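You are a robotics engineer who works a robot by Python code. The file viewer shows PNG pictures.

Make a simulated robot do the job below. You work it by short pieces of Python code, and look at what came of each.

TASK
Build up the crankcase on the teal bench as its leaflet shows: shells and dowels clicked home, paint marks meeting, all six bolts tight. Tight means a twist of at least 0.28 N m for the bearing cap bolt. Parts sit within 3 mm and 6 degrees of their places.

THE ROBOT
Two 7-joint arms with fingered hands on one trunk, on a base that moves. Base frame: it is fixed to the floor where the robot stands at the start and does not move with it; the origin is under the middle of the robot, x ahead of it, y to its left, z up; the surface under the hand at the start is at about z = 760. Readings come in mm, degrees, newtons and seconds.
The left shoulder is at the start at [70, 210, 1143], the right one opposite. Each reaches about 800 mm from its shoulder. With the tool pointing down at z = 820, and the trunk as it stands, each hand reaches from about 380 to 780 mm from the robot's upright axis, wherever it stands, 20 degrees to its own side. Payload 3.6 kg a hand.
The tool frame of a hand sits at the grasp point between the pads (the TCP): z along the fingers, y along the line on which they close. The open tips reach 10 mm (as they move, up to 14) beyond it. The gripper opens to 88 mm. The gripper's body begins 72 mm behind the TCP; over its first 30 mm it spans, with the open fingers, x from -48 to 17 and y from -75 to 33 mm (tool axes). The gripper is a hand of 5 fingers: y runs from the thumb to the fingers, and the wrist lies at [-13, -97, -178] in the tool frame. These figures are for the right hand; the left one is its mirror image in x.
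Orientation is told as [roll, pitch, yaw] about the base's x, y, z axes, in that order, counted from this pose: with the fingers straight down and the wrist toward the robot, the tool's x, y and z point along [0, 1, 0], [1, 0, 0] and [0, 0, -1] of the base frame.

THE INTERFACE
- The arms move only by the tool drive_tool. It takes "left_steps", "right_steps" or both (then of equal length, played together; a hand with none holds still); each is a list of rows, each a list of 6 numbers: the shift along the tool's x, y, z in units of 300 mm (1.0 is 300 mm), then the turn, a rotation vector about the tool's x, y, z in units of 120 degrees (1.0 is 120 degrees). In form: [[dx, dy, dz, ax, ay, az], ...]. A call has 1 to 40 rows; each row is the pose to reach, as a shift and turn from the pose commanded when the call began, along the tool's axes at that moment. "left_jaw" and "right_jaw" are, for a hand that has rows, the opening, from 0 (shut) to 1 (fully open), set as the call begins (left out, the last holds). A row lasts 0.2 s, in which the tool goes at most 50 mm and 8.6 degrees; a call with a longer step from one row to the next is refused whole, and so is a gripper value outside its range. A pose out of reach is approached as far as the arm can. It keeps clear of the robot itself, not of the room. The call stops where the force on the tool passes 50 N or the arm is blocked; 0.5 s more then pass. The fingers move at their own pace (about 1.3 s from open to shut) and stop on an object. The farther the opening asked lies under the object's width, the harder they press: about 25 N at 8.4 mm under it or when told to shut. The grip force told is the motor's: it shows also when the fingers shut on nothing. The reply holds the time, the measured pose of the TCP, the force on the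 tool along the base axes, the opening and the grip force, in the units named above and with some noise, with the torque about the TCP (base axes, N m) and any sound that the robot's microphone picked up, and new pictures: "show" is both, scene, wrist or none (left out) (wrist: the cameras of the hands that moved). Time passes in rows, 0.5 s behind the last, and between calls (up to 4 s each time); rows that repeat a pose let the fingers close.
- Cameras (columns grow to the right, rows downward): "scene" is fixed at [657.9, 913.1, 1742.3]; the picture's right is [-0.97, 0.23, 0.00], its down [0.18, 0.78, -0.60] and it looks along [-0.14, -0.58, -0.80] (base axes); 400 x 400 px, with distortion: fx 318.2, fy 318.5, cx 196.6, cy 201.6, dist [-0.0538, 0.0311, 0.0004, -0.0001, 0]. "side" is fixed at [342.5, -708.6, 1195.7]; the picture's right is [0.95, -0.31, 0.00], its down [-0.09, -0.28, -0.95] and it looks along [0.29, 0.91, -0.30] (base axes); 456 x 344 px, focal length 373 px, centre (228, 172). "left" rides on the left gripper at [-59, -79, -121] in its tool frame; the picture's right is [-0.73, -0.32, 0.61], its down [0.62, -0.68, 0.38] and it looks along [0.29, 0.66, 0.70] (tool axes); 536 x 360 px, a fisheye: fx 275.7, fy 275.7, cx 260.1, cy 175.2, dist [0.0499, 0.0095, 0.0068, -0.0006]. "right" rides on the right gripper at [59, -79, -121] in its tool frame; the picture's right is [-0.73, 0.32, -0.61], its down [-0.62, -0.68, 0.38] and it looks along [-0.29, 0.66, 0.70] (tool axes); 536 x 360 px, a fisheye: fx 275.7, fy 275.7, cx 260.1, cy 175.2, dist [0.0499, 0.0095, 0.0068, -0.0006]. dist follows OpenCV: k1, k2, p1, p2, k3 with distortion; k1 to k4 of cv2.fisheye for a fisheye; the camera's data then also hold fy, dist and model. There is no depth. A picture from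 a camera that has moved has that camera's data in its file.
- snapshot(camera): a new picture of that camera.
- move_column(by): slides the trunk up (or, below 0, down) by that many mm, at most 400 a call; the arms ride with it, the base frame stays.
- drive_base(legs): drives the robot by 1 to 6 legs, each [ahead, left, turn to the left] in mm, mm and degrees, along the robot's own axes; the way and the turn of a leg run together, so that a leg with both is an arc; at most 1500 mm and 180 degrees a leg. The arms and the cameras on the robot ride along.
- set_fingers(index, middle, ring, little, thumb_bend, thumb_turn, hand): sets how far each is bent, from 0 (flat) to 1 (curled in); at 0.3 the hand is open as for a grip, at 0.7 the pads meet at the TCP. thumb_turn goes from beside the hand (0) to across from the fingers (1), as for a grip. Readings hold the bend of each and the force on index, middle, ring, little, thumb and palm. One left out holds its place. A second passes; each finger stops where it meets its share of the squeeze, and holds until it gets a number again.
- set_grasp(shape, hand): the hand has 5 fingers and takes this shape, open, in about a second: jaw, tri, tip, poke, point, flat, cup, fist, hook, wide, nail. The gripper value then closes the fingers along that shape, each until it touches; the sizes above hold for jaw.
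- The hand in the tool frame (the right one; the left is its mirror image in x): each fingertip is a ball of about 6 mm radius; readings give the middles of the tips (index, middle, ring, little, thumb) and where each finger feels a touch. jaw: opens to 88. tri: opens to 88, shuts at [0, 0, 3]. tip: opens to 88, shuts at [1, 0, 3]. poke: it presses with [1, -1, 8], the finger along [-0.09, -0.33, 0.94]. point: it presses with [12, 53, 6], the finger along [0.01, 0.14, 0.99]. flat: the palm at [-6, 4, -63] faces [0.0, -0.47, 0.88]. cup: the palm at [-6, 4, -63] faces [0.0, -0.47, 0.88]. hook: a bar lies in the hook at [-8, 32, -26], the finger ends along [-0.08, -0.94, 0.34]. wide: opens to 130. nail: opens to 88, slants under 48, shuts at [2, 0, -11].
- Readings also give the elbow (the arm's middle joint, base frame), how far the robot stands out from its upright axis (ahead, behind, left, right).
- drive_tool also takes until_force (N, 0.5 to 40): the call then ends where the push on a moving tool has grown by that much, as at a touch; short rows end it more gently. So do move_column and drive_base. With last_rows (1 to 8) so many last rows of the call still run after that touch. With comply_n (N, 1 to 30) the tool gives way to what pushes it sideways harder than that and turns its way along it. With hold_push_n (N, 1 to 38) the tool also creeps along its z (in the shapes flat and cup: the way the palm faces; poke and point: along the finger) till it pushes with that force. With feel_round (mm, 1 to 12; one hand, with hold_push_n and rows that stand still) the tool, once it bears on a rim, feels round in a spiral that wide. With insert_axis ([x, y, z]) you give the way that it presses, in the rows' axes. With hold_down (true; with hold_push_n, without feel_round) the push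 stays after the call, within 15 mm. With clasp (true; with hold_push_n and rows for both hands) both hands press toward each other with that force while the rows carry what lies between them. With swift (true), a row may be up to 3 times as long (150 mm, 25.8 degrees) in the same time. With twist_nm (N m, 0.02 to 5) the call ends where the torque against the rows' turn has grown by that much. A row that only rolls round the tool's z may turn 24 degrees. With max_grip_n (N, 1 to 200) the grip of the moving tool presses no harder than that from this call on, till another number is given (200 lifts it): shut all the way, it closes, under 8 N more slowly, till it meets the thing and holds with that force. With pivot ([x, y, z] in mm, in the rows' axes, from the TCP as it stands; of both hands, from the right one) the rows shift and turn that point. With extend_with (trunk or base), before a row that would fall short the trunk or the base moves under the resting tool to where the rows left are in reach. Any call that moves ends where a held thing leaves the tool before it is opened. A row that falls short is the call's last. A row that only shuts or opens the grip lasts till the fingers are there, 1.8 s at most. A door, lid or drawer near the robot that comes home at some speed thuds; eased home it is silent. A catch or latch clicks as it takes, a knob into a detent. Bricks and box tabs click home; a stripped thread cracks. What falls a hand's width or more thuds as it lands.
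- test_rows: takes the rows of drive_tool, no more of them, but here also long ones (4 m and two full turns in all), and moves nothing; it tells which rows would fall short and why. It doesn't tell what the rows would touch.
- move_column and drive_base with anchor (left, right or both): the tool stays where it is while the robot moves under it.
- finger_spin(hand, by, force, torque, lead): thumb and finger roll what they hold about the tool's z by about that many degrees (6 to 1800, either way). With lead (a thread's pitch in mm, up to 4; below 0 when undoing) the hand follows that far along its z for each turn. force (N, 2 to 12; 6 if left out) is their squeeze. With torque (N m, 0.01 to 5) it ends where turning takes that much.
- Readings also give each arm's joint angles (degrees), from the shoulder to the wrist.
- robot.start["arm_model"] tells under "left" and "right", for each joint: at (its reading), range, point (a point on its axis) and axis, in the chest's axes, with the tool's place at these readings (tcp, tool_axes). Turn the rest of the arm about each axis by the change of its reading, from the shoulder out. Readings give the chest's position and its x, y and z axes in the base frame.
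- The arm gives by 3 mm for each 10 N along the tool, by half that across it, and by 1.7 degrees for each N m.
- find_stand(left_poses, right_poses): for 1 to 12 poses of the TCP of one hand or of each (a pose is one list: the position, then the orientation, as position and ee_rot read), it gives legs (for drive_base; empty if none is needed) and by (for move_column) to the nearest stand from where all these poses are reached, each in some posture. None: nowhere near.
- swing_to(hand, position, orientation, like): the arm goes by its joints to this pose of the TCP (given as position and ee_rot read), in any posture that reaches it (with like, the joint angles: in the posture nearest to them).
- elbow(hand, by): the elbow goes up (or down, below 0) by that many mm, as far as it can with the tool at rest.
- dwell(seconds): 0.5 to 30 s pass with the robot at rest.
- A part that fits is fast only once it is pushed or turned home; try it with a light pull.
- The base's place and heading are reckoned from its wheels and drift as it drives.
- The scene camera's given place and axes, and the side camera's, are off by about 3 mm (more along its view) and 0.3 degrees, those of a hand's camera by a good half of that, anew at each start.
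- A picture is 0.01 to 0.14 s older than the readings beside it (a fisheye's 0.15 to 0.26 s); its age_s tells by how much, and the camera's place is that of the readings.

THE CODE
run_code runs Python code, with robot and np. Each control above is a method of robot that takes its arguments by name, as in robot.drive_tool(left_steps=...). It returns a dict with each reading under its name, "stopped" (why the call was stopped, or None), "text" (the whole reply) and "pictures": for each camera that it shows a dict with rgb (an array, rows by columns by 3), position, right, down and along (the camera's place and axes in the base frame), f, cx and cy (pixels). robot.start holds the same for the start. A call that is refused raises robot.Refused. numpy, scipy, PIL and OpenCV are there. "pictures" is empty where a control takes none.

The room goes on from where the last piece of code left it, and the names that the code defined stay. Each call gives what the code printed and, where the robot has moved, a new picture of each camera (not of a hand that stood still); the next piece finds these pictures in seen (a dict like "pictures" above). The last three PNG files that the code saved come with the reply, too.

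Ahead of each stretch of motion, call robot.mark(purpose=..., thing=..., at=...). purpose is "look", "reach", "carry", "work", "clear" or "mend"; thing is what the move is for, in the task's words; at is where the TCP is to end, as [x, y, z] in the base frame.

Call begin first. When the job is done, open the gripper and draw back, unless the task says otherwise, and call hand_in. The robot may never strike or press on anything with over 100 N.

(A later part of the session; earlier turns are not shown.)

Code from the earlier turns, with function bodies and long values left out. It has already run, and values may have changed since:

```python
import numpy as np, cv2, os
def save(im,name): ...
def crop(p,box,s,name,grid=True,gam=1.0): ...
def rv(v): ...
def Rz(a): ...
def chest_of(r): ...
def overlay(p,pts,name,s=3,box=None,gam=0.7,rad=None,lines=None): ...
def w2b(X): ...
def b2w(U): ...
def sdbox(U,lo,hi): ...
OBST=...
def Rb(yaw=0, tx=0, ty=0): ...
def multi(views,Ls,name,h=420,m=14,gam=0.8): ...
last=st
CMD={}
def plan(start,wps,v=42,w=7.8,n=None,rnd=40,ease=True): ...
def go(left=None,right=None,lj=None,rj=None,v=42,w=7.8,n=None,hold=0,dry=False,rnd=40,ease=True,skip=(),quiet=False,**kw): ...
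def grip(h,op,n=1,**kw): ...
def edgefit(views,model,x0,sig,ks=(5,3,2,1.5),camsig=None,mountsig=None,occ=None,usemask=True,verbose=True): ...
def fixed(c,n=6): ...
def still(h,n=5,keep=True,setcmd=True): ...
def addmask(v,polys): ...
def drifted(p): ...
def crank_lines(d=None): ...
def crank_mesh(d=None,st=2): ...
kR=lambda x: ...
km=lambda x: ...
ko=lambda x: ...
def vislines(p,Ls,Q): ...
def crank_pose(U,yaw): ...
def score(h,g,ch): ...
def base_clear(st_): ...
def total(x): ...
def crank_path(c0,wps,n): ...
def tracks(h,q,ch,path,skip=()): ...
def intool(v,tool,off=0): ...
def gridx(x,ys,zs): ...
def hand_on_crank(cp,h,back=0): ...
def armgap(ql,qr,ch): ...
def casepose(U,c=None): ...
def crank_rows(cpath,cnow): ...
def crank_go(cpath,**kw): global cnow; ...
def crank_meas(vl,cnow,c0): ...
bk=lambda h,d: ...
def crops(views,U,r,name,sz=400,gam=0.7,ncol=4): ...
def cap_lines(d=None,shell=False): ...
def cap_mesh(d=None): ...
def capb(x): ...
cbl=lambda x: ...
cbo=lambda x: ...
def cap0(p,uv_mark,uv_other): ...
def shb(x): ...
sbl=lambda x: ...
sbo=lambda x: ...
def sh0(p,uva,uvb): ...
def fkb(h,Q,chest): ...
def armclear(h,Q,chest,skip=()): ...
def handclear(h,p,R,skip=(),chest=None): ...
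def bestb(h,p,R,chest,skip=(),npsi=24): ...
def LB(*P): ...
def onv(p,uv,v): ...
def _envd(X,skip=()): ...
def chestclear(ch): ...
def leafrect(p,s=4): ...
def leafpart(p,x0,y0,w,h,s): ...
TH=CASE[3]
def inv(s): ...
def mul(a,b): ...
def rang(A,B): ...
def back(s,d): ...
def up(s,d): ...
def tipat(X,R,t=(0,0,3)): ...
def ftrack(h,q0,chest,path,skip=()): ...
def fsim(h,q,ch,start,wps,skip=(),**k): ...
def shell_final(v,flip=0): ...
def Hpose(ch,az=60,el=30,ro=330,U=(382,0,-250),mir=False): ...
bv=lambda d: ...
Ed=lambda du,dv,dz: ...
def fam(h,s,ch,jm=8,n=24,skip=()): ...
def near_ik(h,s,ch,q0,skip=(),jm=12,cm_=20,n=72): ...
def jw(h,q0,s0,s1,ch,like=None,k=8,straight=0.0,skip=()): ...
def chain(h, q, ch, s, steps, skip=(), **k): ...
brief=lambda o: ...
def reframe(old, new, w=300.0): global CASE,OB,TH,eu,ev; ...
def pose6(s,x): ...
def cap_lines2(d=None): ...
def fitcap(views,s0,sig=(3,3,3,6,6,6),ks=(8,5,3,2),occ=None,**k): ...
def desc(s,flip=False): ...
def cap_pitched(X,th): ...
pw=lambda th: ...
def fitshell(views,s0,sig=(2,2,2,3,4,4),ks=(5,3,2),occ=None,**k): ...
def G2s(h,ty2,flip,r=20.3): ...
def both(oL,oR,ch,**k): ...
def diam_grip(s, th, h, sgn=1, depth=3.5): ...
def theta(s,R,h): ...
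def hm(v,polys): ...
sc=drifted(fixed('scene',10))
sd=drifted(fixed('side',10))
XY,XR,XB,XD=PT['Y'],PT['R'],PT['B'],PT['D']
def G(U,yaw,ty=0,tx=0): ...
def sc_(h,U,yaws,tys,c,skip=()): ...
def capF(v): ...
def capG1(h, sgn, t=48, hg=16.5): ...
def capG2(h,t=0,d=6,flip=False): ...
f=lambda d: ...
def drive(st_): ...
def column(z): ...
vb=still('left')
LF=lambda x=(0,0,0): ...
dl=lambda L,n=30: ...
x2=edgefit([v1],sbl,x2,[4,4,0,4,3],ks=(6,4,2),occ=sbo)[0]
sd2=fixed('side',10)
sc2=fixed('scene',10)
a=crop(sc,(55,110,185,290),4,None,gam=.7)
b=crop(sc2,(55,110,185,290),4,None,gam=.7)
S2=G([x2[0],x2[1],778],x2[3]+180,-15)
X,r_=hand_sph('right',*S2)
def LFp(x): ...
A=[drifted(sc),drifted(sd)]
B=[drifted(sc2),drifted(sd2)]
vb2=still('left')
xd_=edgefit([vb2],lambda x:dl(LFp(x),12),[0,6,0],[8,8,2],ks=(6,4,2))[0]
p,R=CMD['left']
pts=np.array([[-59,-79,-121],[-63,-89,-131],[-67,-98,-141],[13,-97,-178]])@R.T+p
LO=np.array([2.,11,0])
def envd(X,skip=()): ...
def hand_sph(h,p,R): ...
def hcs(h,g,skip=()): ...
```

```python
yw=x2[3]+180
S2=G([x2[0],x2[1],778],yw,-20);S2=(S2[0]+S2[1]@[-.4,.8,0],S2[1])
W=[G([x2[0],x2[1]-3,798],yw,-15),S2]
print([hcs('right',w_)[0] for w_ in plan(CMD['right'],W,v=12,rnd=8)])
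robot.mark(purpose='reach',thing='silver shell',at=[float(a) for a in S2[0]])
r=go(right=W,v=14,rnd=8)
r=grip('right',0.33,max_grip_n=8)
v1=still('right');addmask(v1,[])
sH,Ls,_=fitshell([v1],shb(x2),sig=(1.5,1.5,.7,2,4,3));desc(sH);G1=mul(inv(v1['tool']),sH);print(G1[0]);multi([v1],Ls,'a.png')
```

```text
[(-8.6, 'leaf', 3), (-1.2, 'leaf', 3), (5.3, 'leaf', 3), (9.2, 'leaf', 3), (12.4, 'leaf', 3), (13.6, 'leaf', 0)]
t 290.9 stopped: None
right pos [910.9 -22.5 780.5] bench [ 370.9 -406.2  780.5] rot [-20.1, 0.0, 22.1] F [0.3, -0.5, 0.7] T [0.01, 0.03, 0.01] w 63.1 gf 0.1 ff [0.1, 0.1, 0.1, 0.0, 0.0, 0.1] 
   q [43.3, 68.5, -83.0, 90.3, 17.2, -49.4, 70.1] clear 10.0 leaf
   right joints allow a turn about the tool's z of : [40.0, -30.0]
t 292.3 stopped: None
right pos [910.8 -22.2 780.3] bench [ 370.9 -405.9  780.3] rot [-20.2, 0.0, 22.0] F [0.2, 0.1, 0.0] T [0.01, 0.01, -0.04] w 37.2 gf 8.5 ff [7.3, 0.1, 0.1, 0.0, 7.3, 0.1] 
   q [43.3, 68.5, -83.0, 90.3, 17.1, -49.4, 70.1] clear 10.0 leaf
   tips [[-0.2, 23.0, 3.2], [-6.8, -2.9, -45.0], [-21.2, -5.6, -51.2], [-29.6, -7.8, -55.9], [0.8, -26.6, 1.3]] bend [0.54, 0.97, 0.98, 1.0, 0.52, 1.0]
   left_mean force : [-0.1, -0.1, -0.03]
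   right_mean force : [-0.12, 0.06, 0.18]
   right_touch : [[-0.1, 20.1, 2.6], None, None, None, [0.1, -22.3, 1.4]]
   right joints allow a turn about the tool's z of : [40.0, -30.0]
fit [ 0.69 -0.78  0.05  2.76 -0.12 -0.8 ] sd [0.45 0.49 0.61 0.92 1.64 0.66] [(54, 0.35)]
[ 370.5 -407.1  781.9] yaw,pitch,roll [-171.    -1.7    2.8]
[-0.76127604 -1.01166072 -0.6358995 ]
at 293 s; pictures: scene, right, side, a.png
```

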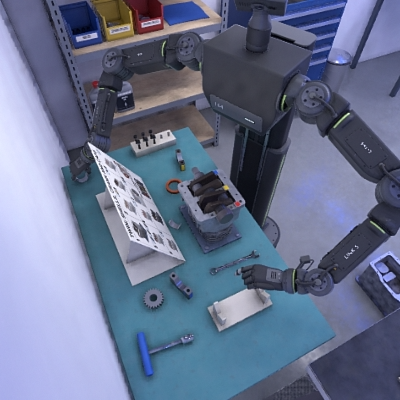

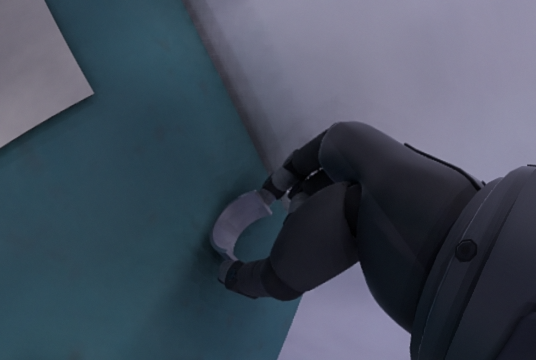

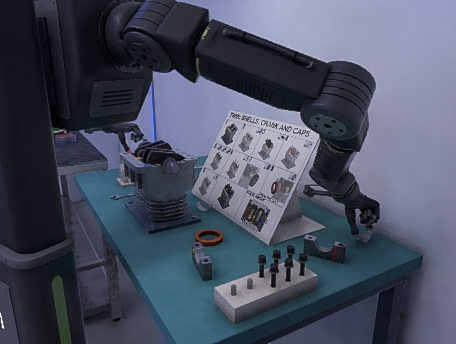

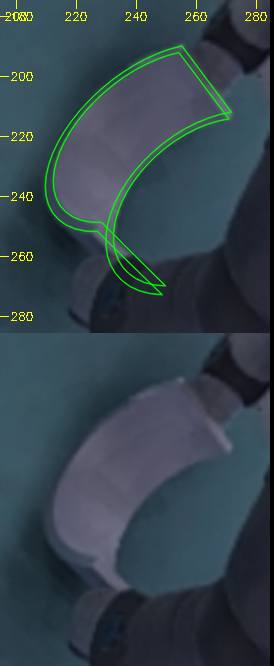

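```python
ch=chest_of(last);qL=np.array(last['left_joint angles']);qR=np.array(last['right_joint angles']);s0=CMD['right']
HB=G([*XB[:2],822],108.6,-24)
W=[G([371,-416,790],yw,-17),G([366,-450,830],yw+6,-8),G([310,-460,895],50,0),G([190,-380,915],90,0),G([150,-200,950],100,0),G([160,0,975],105,-8),G([190,165,935],108,-20),G([*XB[:2],865],108.6,-22),HB]
o=fsim('right',qR,ch,s0,W,rnd=30);print(brief(o),min(armgap(qL,q,ch) for q in o['Q']))
for w_,q in zip(plan(s0,W,rnd=30),o['Q']): print(w2b(w_[0]).round(),hcs('right',w_)[:2],armclear('right',q[None],ch).round())
```

```text
{'q': [59, 2, -87, 62, 53, -34, -25], 'jm': 13.0, 'c': 34.0, 'hc': 11.0, 'err': 0.9, 'n': 29.0} 141.31444120199984
[ 370. -418.  796.] [(11.5, 'leaf', 3), (37.6, 'wall', 13)] [34.]
[ 366. -441.  823.] [(39.7, 'wall', 13), (44.0, 'leaf', 3)] [84.]
[ 356. -450.  843.] [(47.3, 'wall', 13), (74.6, 'leaf', 3)] [116.]
[ 344. -454.  858.] [(57.1, 'wall', 13), (100.4, 'leaf', 3)] [138.]
[ 332. -456.  872.] [(67.7, 'wall', 13), (125.7, 'leaf', 3)] [142.]
[ 319. -457.  886.] [(79.6, 'wall', 13), (127.2, 'leaf', 8)] [143.]
[ 303. -453.  896.] [(95.5, 'wall', 13), (115.7, 'leaf', 8)] [147.]
[ 282. -441.  902.] [(97.9, 'leaf', 8), (117.1, 'wall', 13)] [156.]
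[ 259. -426.  906.] [(76.5, 'leaf', 12), (140.0, 'block', 11)] [166.]
[ 236. -410.  910.] [(60.1, 'leaf', 12), (127.4, 'block', 11)] [167.]
[ 213. -395.  914.] [(47.9, 'leaf', 13), (116.9, 'block', 11)] [160.]
[ 190. -369.  920.] [(33.7, 'leaf', 13), (108.1, 'sup2', 13)] [145.]
[ 179. -330.  927.] [(38.5, 'leaf', 13), (77.9, 'sup2', 13)] [123.]
[ 170. -291.  935.] [(50.9, 'leaf', 13), (60.1, 'sup2', 13)] [107.]
[ 161. -251.  943.] [(63.4, 'leaf', 13), (65.3, 'sup2', 13)] [102.]
[ 153. -211.  950.] [(75.5, 'leaf', 13), (84.5, 'sup2', 7)] [107.]
[ 151. -171.  956.] [(81.6, 'leaf', 13), (90.6, 'case', 12)] [113.]
[ 153. -130.  961.] [(78.2, 'case', 12), (84.2, 'leaf', 13)] [116.]
[155. -89. 967.] [(80.7, 'case', 12), (86.9, 'leaf', 13)] [118.]
[157. -48. 972.] [(84.8, 'case', 12), (89.5, 'leaf', 13)] [108.]
[160.  -7. 975.] [(88.2, 'case', 12), (91.1, 'leaf', 13)] [100.]
[166.  34. 969.] [(85.5, 'leaf', 13), (86.2, 'case', 12)] [93.]
[173.  73. 960.] [(77.2, 'leaf', 13), (83.7, 'case', 12)] [87.]
[180. 113. 950.] [(75.0, 'leaf', 11), (87.0, 'crk', 3)] [87.]
[187. 152. 939.] [(64.8, 'leaf', 11), (76.2, 'crk', 3)] [88.]
[193. 174. 906.] [(52.8, 'leaf', 11), (56.3, 'case', 3)] [84.]
[197. 183. 866.] [(23.8, 'case', 3), (39.1, 'case2', 3)] [63.]
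[197. 185. 837.] [(12.1, 'case', 3), (21.9, 'case2', 3)] [51.]
[197. 185. 824.] [(11.2, 'case', 3), (19.2, 'case2', 3)] [46.]
at 293 s; pictures: none, as the robot has not moved
```

```python
HB=G([*XB[:2],842],108.6,-23)
W=[G([371,-416,790],yw,-17),G([366,-450,830],yw+6,-8),G([310,-460,895],50,0),G([190,-380,925],90,0),G([150,-200,950],100,0),G([160,0,975],105,-8),G([190,165,935],108,-20),HB]
robot.mark(purpose='carry',thing='silver shell',at=[float(a) for a in G([*XB[:2],807],108.6,-23)[0]])
r=go(right=W,rnd=30)
v2=still('right');addmask(v2,[]);vb=still('left')
sH,Ls,oc=fitshell([v2],mul(v2['tool'],G1),sig=(.5,1,.7,2,3,2));desc(sH)
xb=edgefit([v2],cbl,XB,[4,4,1,2],ks=(8,5,3,2),occ=lambda x:np.concatenate([cbo(x),oc]))[0]
multi([v2],Ls+cbl(xb),'a.png',h=500)
X,r_=hand_sph('right',*CMD['right']);overlay(vb,X[:4],'b.png',3,(180,0,536,300),rad=r_[:4])
```

```text
t 299.8 stopped: None
right pos [612.7 517.2 841.5] bench [195.5 184.9 841.5] rot [-23.0, 0.2, 121.3] F [-0.8, -0.2, 0.3] T [0.0, 0.0, -0.03] w 36.9 gf 8.2 ff [7.0, 0.1, 0.0, 0.0, 6.9, 0.0] 
   q [60.1, 4.1, -86.2, 65.8, 54.3, -37.3, -24.1] clear 11.0 case
   right_touch : [[0.0, 20.5, 3.3], None, None, None, [-0.7, -22.5, 1.7]]
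   right joints allow a turn about the tool's z of : [80.0, -50.0]
fit [-0.02  0.22  0.38  2.19  0.66 -0.03] sd [0.34 0.39 0.49 0.92 1.65 0.62] [(54, 0.3)]
[197.6 183.1 843.1] yaw,pitch,roll [-71.9  -1.2   7.8]
fit [196.07 186.15 762.01 -71.05] sd [0.21 0.29 0.39 0.19] [(113, 0.21)]
at 300 s; pictures: scene, right, side, a.png, b.png
```

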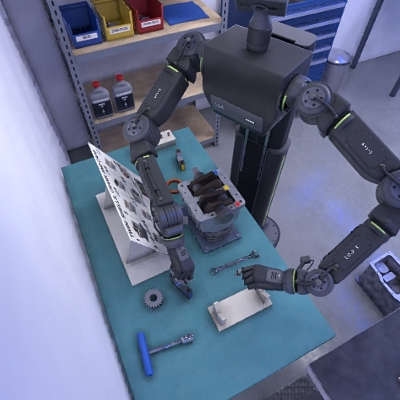

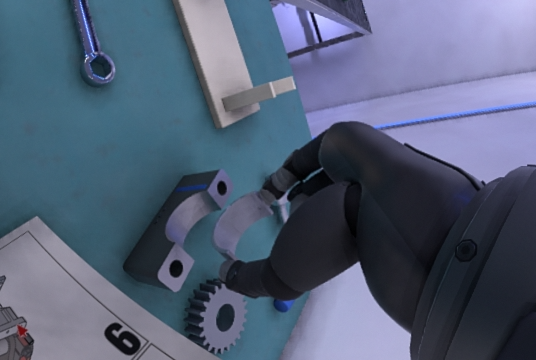

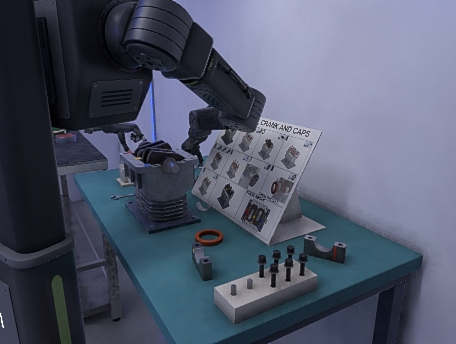

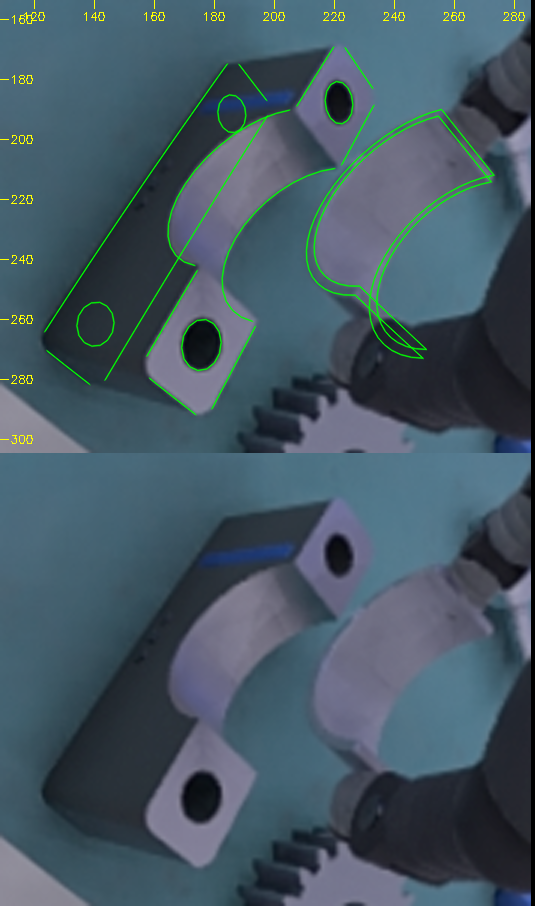

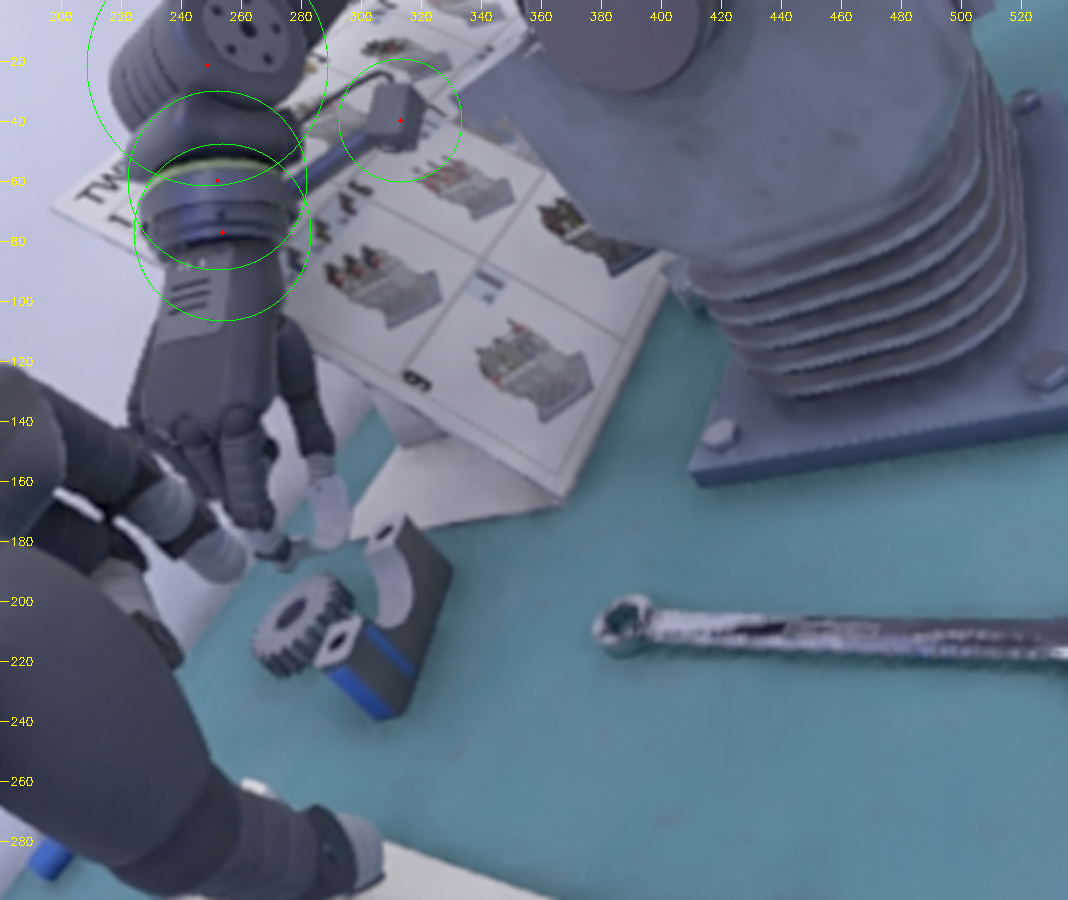

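```python
G1=mul(inv(v2['tool']),sH);print(G1[0])
R=Rb(xb[3]+180+.3,0,-19);T=tipat(b2w([xb[0],xb[1],xb[2]+38.5+10.8]),R,G1[0]);print(hcs('right',T),w2b(T[0]))
r=go(right=[up(T,12),T],v=10,rnd=5)
r=grip('right',0.54)
v3=still('right');addmask(v3,[])
capS=capb(np.r_[xb]);S0=(capS[0],Rz(TH+xb[3]))
sH,Ls,oc=fitshell([v3],S0,sig=(.5,2,.7,2,8,2));desc(sH)
xb3=edgefit([v3],cbl,xb,[3,3,1,2],ks=(5,3,2,1.5),occ=lambda x:np.concatenate([cbo(x),oc]))[0]
save(crop(v3,(140,165,310,325),6,None,gam=.55),'a.png')
```

```text
[-1.07891918 -0.98191552 -0.92950466]
[(13.8, 'leaf', 2), (18.6, 'case', 3), (26.6, 'case2', 3)] [195.06885248 186.8407687  810.08220623]
t 302.0 stopped: None
right pos [611.5 519.1 810.5] bench [194.7 187.  810.5] rot [-19.3, 0.1, 121.1] F [0.4, -0.8, 0.3] T [-0.01, 0.0, -0.03] w 36.9 gf 7.6 ff [6.9, 0.0, 0.0, 0.0, 6.9, 0.1] 
   q [58.0, 0.4, -85.7, 56.2, 62.8, -34.6, -33.4] clear 16.0 leaf
   right_touch : [[-0.5, 20.4, 3.5], None, None, None, [0.0, -22.4, 2.1]]
   right joints allow a turn about the tool's z of : [80.0, -30.0]
t 303.7 stopped: None
right pos [611.5 518.8 810.5] bench [194.7 186.7 810.5] rot [-19.3, 0.1, 121.1] F [0.7, -0.5, 0.2] T [0.0, 0.03, 0.01] w 46.7 gf 0.1 ff [0.1, 0.0, 0.0, 0.1, 0.0, 0.0] 
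   q [58.0, 0.4, -85.7, 56.4, 62.8, -34.6, -33.3] clear 15.0 case
   tips [[-0.4, 27.7, 3.2], [-6.9, -3.4, -39.9], [-20.4, -5.7, -47.2], [-30.6, -7.4, -53.3], [-0.3, -30.1, 1.1]] bend [0.48, 0.94, 0.96, 0.97, 0.49, 1.0]
   left_mean force : [-0.05, 0.11, 0.08]
   right_mean force : [0.37, -0.06, -0.07]
   right joints allow a turn about the tool's z of : [80.0, -30.0]
fit [ 0.44 -1.91 -0.78  0.94 -3.26 -0.47] sd [0.32 0.41 0.5  0.81 0.99 0.52] [(75, 0.5)]
[194.4 185.1 799.7] yaw,pitch,roll [-71.5  -3.3   1. ]
fit [194.66 185.06 762.6  -71.21] sd [0.32 0.33 0.54 0.25] [(77, 0.32)]
at 304 s; pictures: scene, right, side, a.png
```

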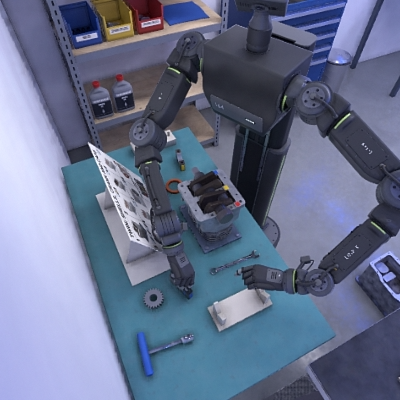

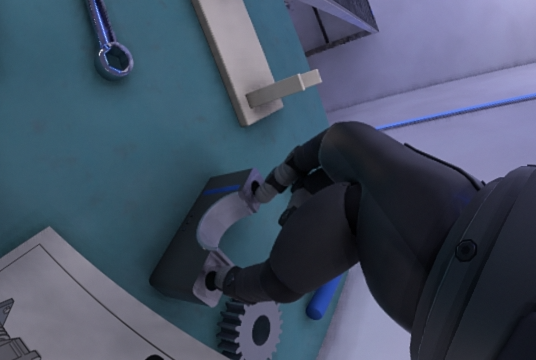

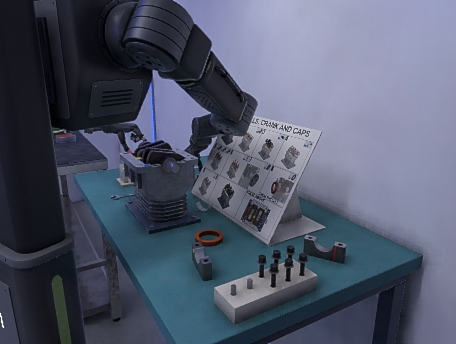

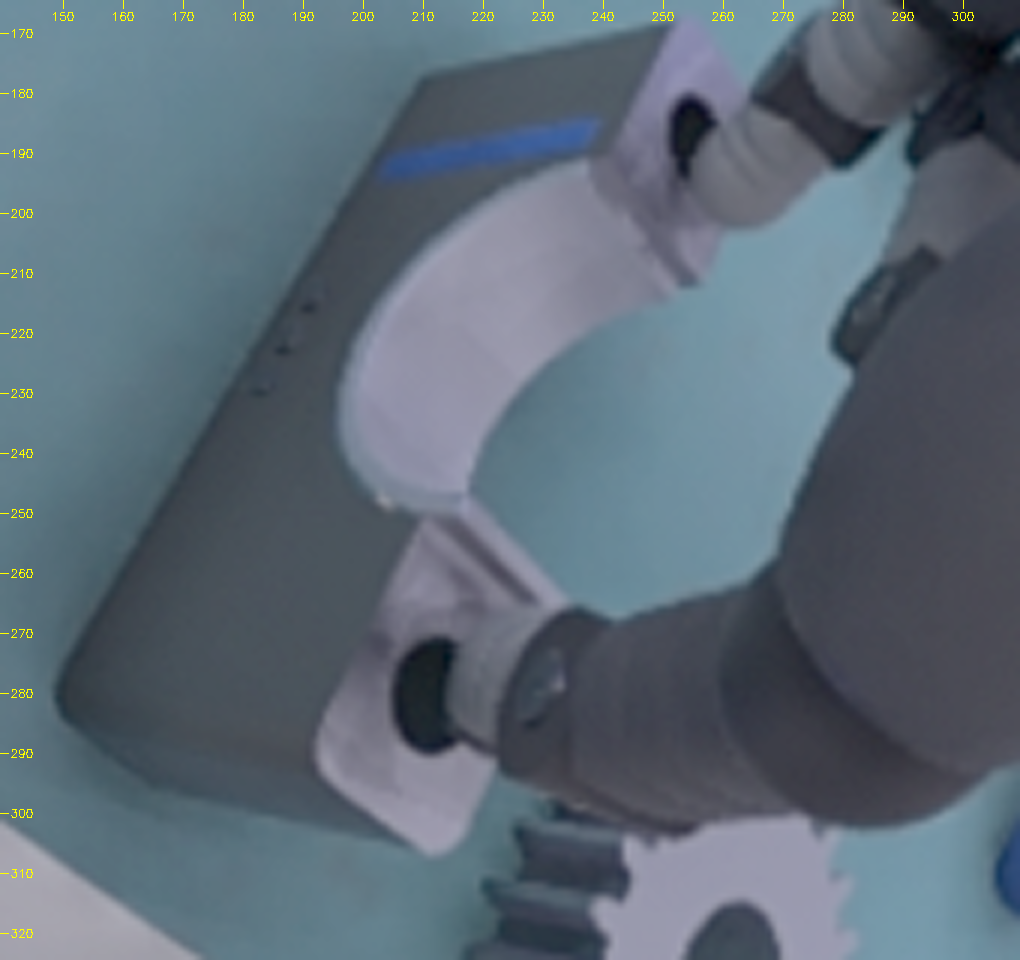

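```python
xb=xb3.copy();fz=xb[2]+38.5
def GB(z,ty): 
    g=G([xb[0],xb[1],z],xb[3]+180,ty);return (g[0]+g[1]@[0,1.0,0],g[1])
robot.mark(purpose='work',thing='silver shell',at=[float(a) for a in GB(fz-12,-25)[0]])
r=go(right=[GB(fz+12,-21)],v=5,quiet=True)
r=go(right=[GB(fz+11,-21)],rj=0.335,v=5,hold=1,quiet=True)
r=go(right=[GB(fz+3,-21)],v=2.5,until_force=3,ease=False)
v4=still('right');addmask(v4,[]);save(crop(v4,(140,165,310,325),6,None,gam=.55),'a.png');print(last['right_fingertips'],last.get('right_touch'),last['right_mean force'])
```

```text
t 307.8 stopped: stopped in row 4 (right hand): the force on the tool changed by as much as was asked; the commanded pose now lies on the row's line, as far along as the tool got
right pos [609.8 519.5 811.3] bench [193.1 187.7 811.3] rot [-20.8, 0.1, 121.2] F [0.4, -0.7, 1.3] T [-0.04, 0.03, 0.0] w 30.6 gf 0.0 ff [0.2, 0.0, 0.1, 0.0, 0.6, 0.1] 
   q [58.6, 0.9, -88.0, 57.9, 60.1, -33.2, -29.6] clear 11.0 case
   right_touch : [None, None, None, None, [2.7, -24.1, 10.3]]
   right joints allow a turn about the tool's z of : [70.0, -30.0]
   stopped in row 4 (right hand) : the force on the tool changed by as much as was asked; the commanded pose now lies on the row's line, as far along as the tool got
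[[0.4, 20.6, 2.9], [-7.2, -3.7, -40.3], [-20.1, -5.8, -46.6], [-31.5, -7.1, -52.1], [-0.2, -21.3, 2.1]] [None, None, None, None, [2.7, -24.0, 10.4]] [0.21, 0.02, 0.86]
at 308 s; pictures: scene, right, side, a.png
```

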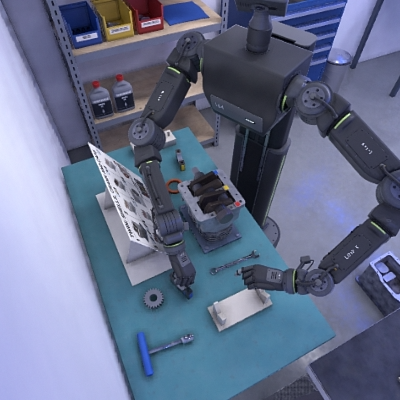

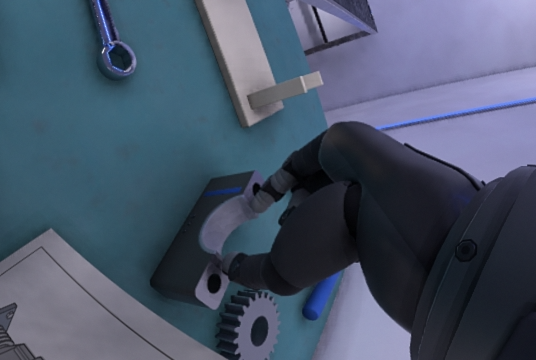

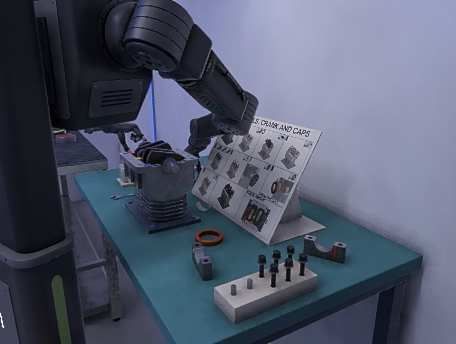

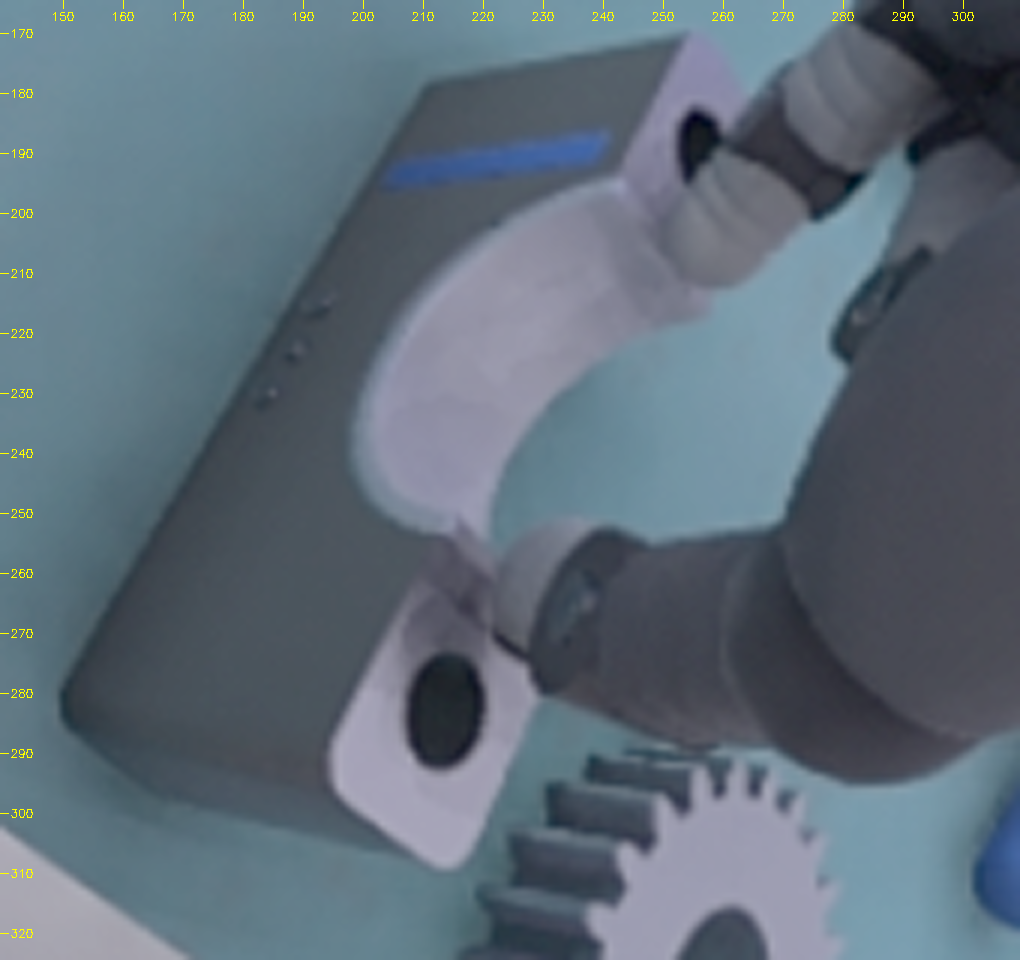

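```python
r=go(right=[GB(fz+11,-22)],rj=0.0,v=3,hold=1,max_grip_n=5,quiet=True)
print(hcs('right',GB(fz-13,-25)))
r=go(right=[GB(fz-6,-25),GB(fz-19,-25)],v=4,until_force=8,ease=False,rnd=3)
v4=still('right');save(crop(v4,(140,140,320,325),5,None,gam=.55),'a.png')
```

```text
[(12.2, 'leaf', 2), (14.1, 'case2', 3), (20.5, 'case', 3)]
t 312.4 stopped: stopped in row 8 (right hand): the force on the tool changed by as much as was asked; the commanded pose now lies on the row's line, as far along as the tool got
right pos [609.7 519.9 793. ] bench [193.1 188.1 793. ] rot [-24.9, -0.2, 121.3] F [0.1, -1.6, -0.6] T [-0.01, -0.01, 0.0] w 0.0 gf 5.1 ff [0.0, 0.0, 0.1, 0.1, 0.0, 0.0] 
   q [56.1, 0.7, -88.7, 57.6, 51.2, -29.8, -25.4] clear 12.0 case2
   right joints allow a turn about the tool's z of : [60.0, -40.0]
   heard : snap
   stopped in row 8 (right hand) : the force on the tool changed by as much as was asked; the commanded pose now lies on the row's line, as far along as the tool got
at 313 s; pictures: scene, right, side, a.png
```

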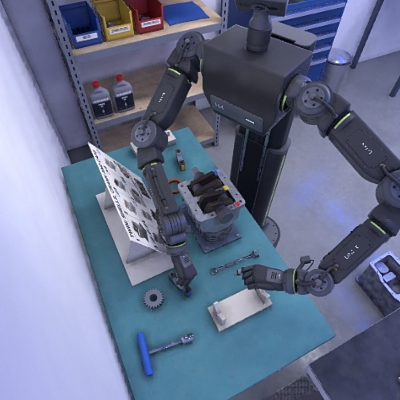

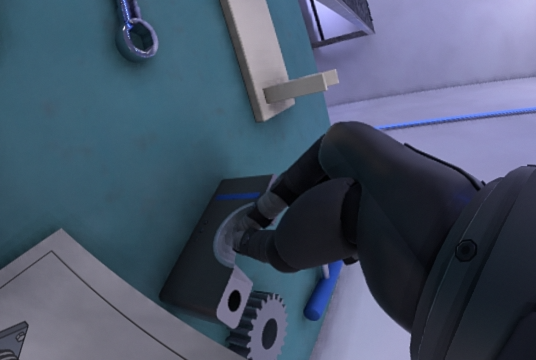

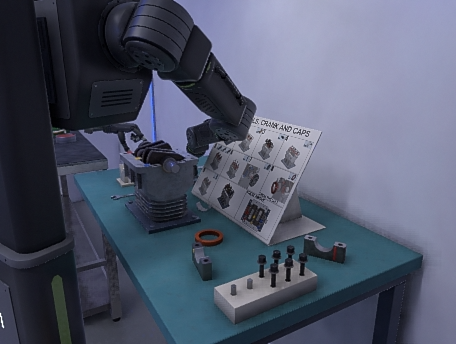

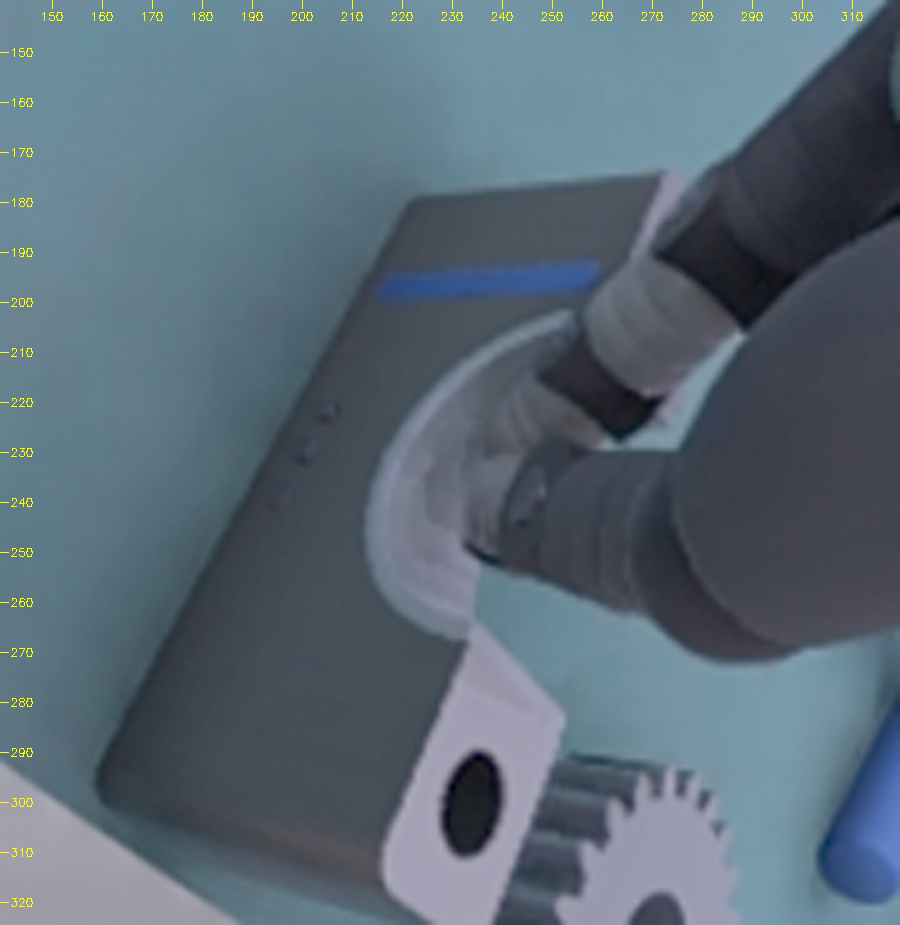

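```python
XB=np.r_[xb[:2],760,xb[3]]
ch=chest_of(last);qL=np.array(last['left_joint angles']);qR=np.array(last['right_joint angles']);s0=CMD['right']
HD=G([XD[0]+2,XD[1],832],124.6,-2)
W=[GB(fz+20,-22),GB(fz+70,-21),G([180,140,915],112,-15),G([138,10,925],122,-4),G([XD[0]+5,XD[1]+5,880],124.6,-2),HD]
o=fsim('right',qR,ch,s0,W,rnd=20,v=36);print(brief(o))
for w_,q in zip(plan(s0,W,rnd=20,v=36),o['Q']): print(w2b(w_[0]).round(),hcs('right',w_)[:2],armclear('right',q[None],ch).round())
```

```text
{'q': [55, 40, -86, 103, 84, -49, -46], 'jm': 24.0, 'c': 40.0, 'hc': 10.0, 'err': 0.2, 'n': 13.0}
[193. 186. 811.] [(9.9, 'case', 3), (16.8, 'case2', 3)] [40.]
[193. 186. 845.] [(12.9, 'case', 3), (25.6, 'case2', 3)] [54.]
[192. 180. 877.] [(34.0, 'case', 3), (45.9, 'leaf', 11)] [69.]
[185. 157. 901.] [(48.0, 'leaf', 11), (59.4, 'case', 3)] [78.]
[176. 130. 918.] [(58.9, 'leaf', 11), (73.4, 'crk', 3)] [78.]
[166.  98. 921.] [(63.7, 'case', 12), (67.2, 'leaf', 11)] [76.]
[156.  66. 923.] [(47.2, 'case', 12), (60.9, 'case2', 12)] [75.]
[145.  34. 926.] [(39.9, 'case', 12), (54.5, 'case2', 12)] [76.]
[136.   3. 920.] [(28.7, 'case', 12), (43.5, 'case2', 12)] [76.]
[128. -20. 897.] [(15.1, 'case', 12), (25.2, 'case2', 12)] [73.]
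[123. -36. 868.] [(9.7, 'case', 8), (17.7, 'case2', 12)] [62.]
[121. -38. 845.] [(10.3, 'case', 8), (16.2, 'case2', 8)] [52.]
[120. -40. 835.] [(15.3, 'case', 8), (15.5, 'case2', 8)] [47.]
at 313 s; pictures: none, as the robot has not moved
```

```python
HD=G([XD[0]+8,XD[1],830],124.6,-2)
W=[GB(fz+20,-22),GB(fz+70,-21),G([182,140,915],112,-15),G([155,10,925],122,-4),G([XD[0]+24,XD[1]+5,880],124.6,-2),HD]
print([hcs('right',w_)[0] for w_ in plan(s0,W,rnd=20,v=36)])
robot.mark(purpose='mend',thing='fallen silver shell',at=[float(a) for a in G([*XD[:2],778],124.6,-2)[0]])
r=go(right=W,rnd=20,v=36)
v1=still('right');addmask(v1,[])
x3=edgefit([v1],sbl,np.r_[XD,0],[4,4,1,5,3],ks=(8,5,3,2),occ=sbo)[0]
multi([v1],sbl(x3),'a.png');overlay(v1,None,'b.png',2,lines=dl(LFp([2,11,0])))
```

```text
[(9.9, 'case', 3), (12.9, 'case', 3), (34.1, 'case', 3), (47.0, 'leaf', 11), (56.2, 'leaf', 11), (61.5, 'leaf', 11), (56.5, 'case', 12), (51.9, 'case', 12), (42.3, 'case', 12), (32.6, 'case', 12), (23.7, 'case', 8), (19.1, 'case', 8), (21.2, 'case', 8)]
t 316.0 stopped: None
right pos [592.6 281.9 832.3] bench [125.4 -40.6 832.3] rot [-2.1, 0.3, 137.0] F [-0.4, -0.2, -0.6] T [-0.01, -0.03, 0.0] w 0.0 gf 4.9 ff [0.0, 0.1, 0.0, 0.0, 0.0, 0.1] 
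   q [53.8, 39.6, -84.7, 102.7, 83.2, -49.1, -46.9] clear 18.0 case
   right joints allow a turn about the tool's z of : [90.0, -160.0]
fit [119.33 -37.48 759.51 -54.14  -2.63] sd [0.12 0.48 0.85 0.5  0.97] [(95, 0.31)]
at 317 s; pictures: scene, right, side, a.png, b.png
```

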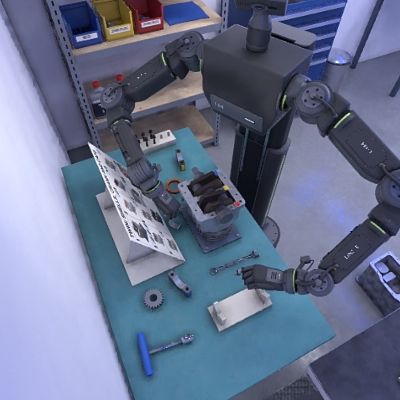

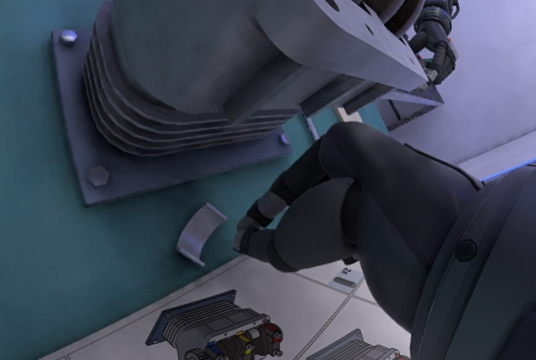

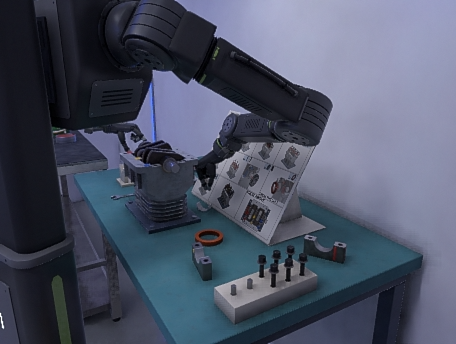

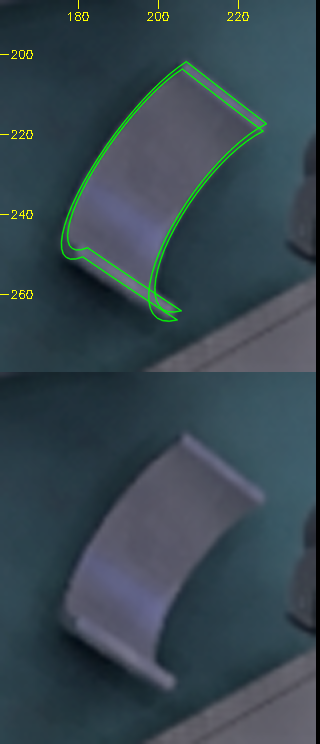

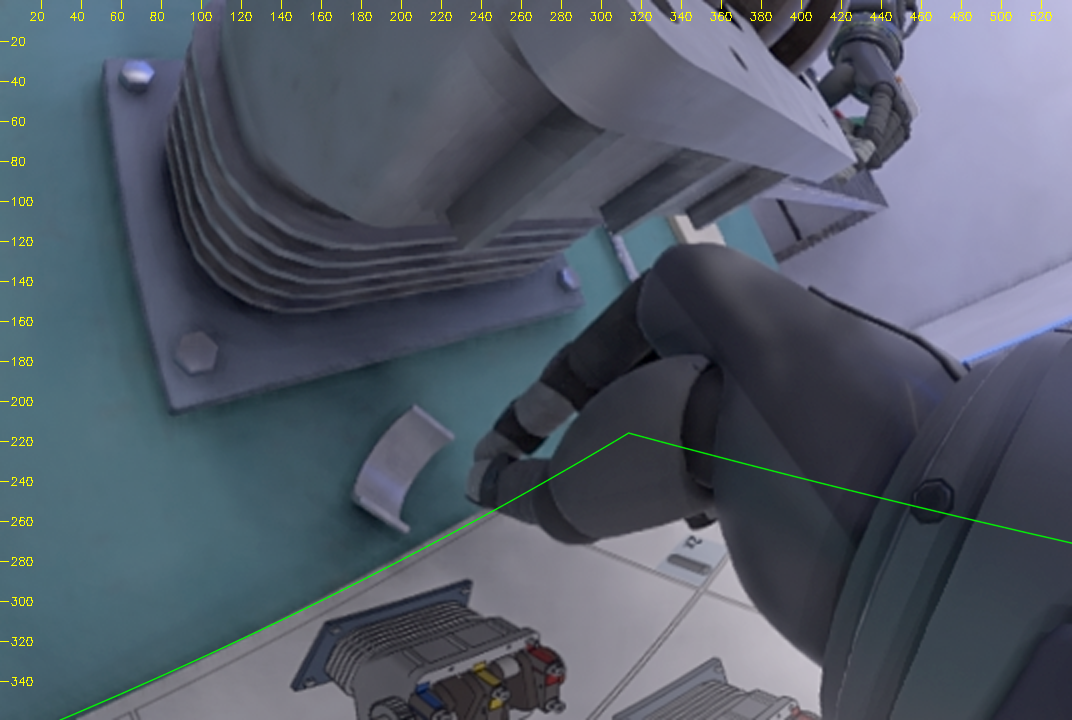

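```python
S3=G([x3[0],x3[1],778.3],x3[3]+180,-1.5);S3=(S3[0]+S3[1]@[-.4,.8,0],S3[1]);print(hcs('right',S3))
r=go(right=[up(S3,25),S3],rj=0.64,v=9,rnd=8)
r=grip('right',0.33,max_grip_n=8)
v1=still('right');addmask(v1,[])
sH,Ls,_=fitshell([v1],shb(x3),sig=(1.5,1.5,.7,2,4,3));desc(sH);G1=mul(inv(v1['tool']),sH);print(G1[0]);multi([v1],Ls,'a.png')
```

```text
[(14.0, 'case2', 12), (20.5, 'leaf', 0), (36.9, 'case', 2)]
t 318.5 stopped: None
right pos [586.4 284.2 780.2] bench [119.8 -37.1 780.2] rot [-1.4, 0.2, 138.2] F [-0.5, -0.2, -0.5] T [0.01, -0.03, -0.01] w 55.7 gf 0.0 ff [0.0, 0.0, 0.0, 0.0, 0.1, 0.0] 
   q [49.2, 35.5, -85.8, 94.4, 83.9, -46.3, -53.8] clear 12.0 case2
   right joints allow a turn about the tool's z of : [130.0, -160.0]
t 319.8 stopped: None
right pos [586.4 284.2 780.1] bench [119.8 -37.1 780.1] rot [-1.4, 0.2, 138.2] F [0.3, 0.6, -0.4] T [0.0, 0.0, 0.02] w 36.2 gf 7.6 ff [7.6, 0.0, 0.0, 0.0, 7.4, 0.1] 
   q [49.2, 35.5, -85.8, 94.4, 83.8, -46.2, -53.8] clear 12.0 case2
   tips [[0.6, 23.0, 4.4], [-8.0, -3.1, -45.2], [-21.0, -6.0, -50.0], [-31.0, -6.0, -56.0], [-0.1, -26.3, 1.8]] bend [0.53, 0.97, 0.98, 1.0, 0.53, 1.0]
   left_mean force : [0.33, 0.19, 0.23]
   right_mean force : [0.11, -0.01, 0.03]
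   right_touch : [[0.2, 20.8, 3.4], None, None, None, [-0.2, -20.9, 2.0]]
   right joints allow a turn about the tool's z of : [130.0, -160.0]
fit [ 0.51 -0.16 -0.04  1.97  0.89 -1.17] sd [0.38 0.31 0.63 0.89 1.7  0.42] [(57, 0.24)]
[119.5 -38.  781.4] yaw,pitch,roll [-55.3  -1.7   2. ]
[ 0.72741575 -0.97595514 -0.36608071]
at 320 s; pictures: scene, right, side, a.png
```

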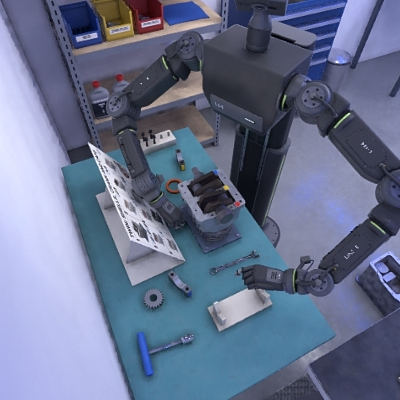

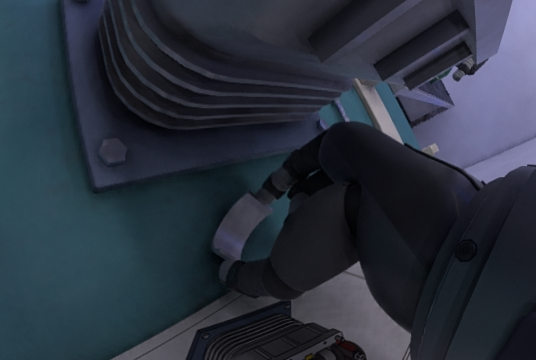

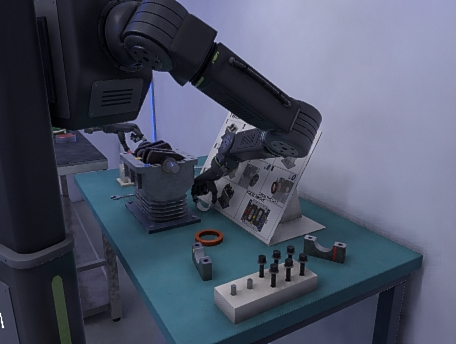

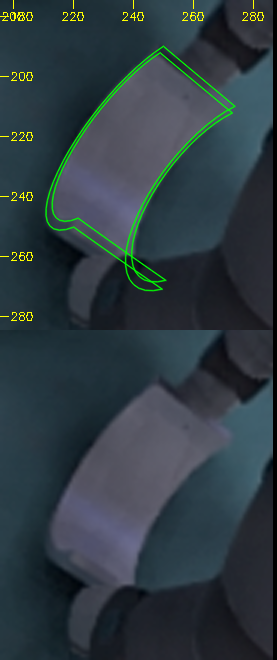

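```python
ch=chest_of(last);qR=np.array(last['right_joint angles']);s0=CMD['right']
HR=G([*XR[:2],826],121.3,-1)
W=[G([126,-45,825],124,-2),G([126,-200,870],120,-2),G([135,-345,885],120,-1),G([215,-410,865],121,-1),HR]
o=fsim('right',qR,ch,s0,W,rnd=25,v=38);print(brief(o))
cl=[hcs('right',w_)[0] for w_ in plan(s0,W,rnd=25,v=38)];print(cl)
if min(c[0] for c in cl)>12 and o['jm']>8:
    robot.mark(purpose='carry',thing='silver shell',at=[float(a) for a in G([*XR[:2],807],121.3,-1)[0]])
    r=go(right=W,rnd=25,v=38)
    v2=still('right');addmask(v2,[])
    sH,Ls,oc=fitshell([v2],mul(v2['tool'],G1),sig=(.5,1,.7,2,3,2));desc(sH)
    xr=edgefit([v2],cbl,XR,[4,4,1,2],ks=(8,5,3,2),occ=lambda x:np.concatenate([cbo(x),oc]))[0]
    multi([v2],Ls+cbl(xr),'a.png',h=500)
```

```text
{'q': [45, 81, -81, 83, 129, -63, -117], 'jm': 18.0, 'c': 27.0, 'hc': 17.0, 'err': 0.4, 'n': 15.0}
[(17.0, 'case2', 12), (21.0, 'case2', 8), (16.6, 'case', 8), (24.1, 'case', 8), (50.6, 'case', 12), (66.3, 'leaf', 5), (67.1, 'leaf', 5), (66.6, 'leaf', 5), (66.4, 'leaf', 5), (67.4, 'leaf', 7), (46.3, 'leaf', 13), (36.0, 'leaf', 13), (46.4, 'leaf', 13), (52.7, 'leaf', 13), (57.1, 'leaf', 13)]
t 324.4 stopped: None
right pos [781.2 -59.2 827.6] bench [ 236.4 -414.3  827.6] rot [-1.2, -0.3, 133.6] F [1.2, -0.5, 0.1] T [-0.01, -0.02, 0.01] w 36.9 gf 8.4 ff [7.9, 0.0, 0.0, 0.0, 7.8, 0.0] 
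   q [41.8, 80.9, -77.7, 83.6, 129.1, -63.0, -116.9] clear 59.0 leaf
   right_touch : [[0.1, 19.9, 2.7], None, None, None, [0.1, -22.5, 1.7]]
   right joints allow a turn about the tool's z of : [70.0, -100.0]
fit [ 0.14 -0.05  0.16  1.42  0.55  0.51] sd [0.32 0.27 0.56 0.92 1.61 0.47] [(59, 0.43)]
[ 236.9 -415.6  827.9] yaw,pitch,roll [-59.3  -0.9   3.1]
fit [ 235.19 -413.4   761.21  121.56] sd [0.11 0.26 0.46 0.19] [(85, 0.22)]
at 325 s; pictures: scene, right, side, a.png
```

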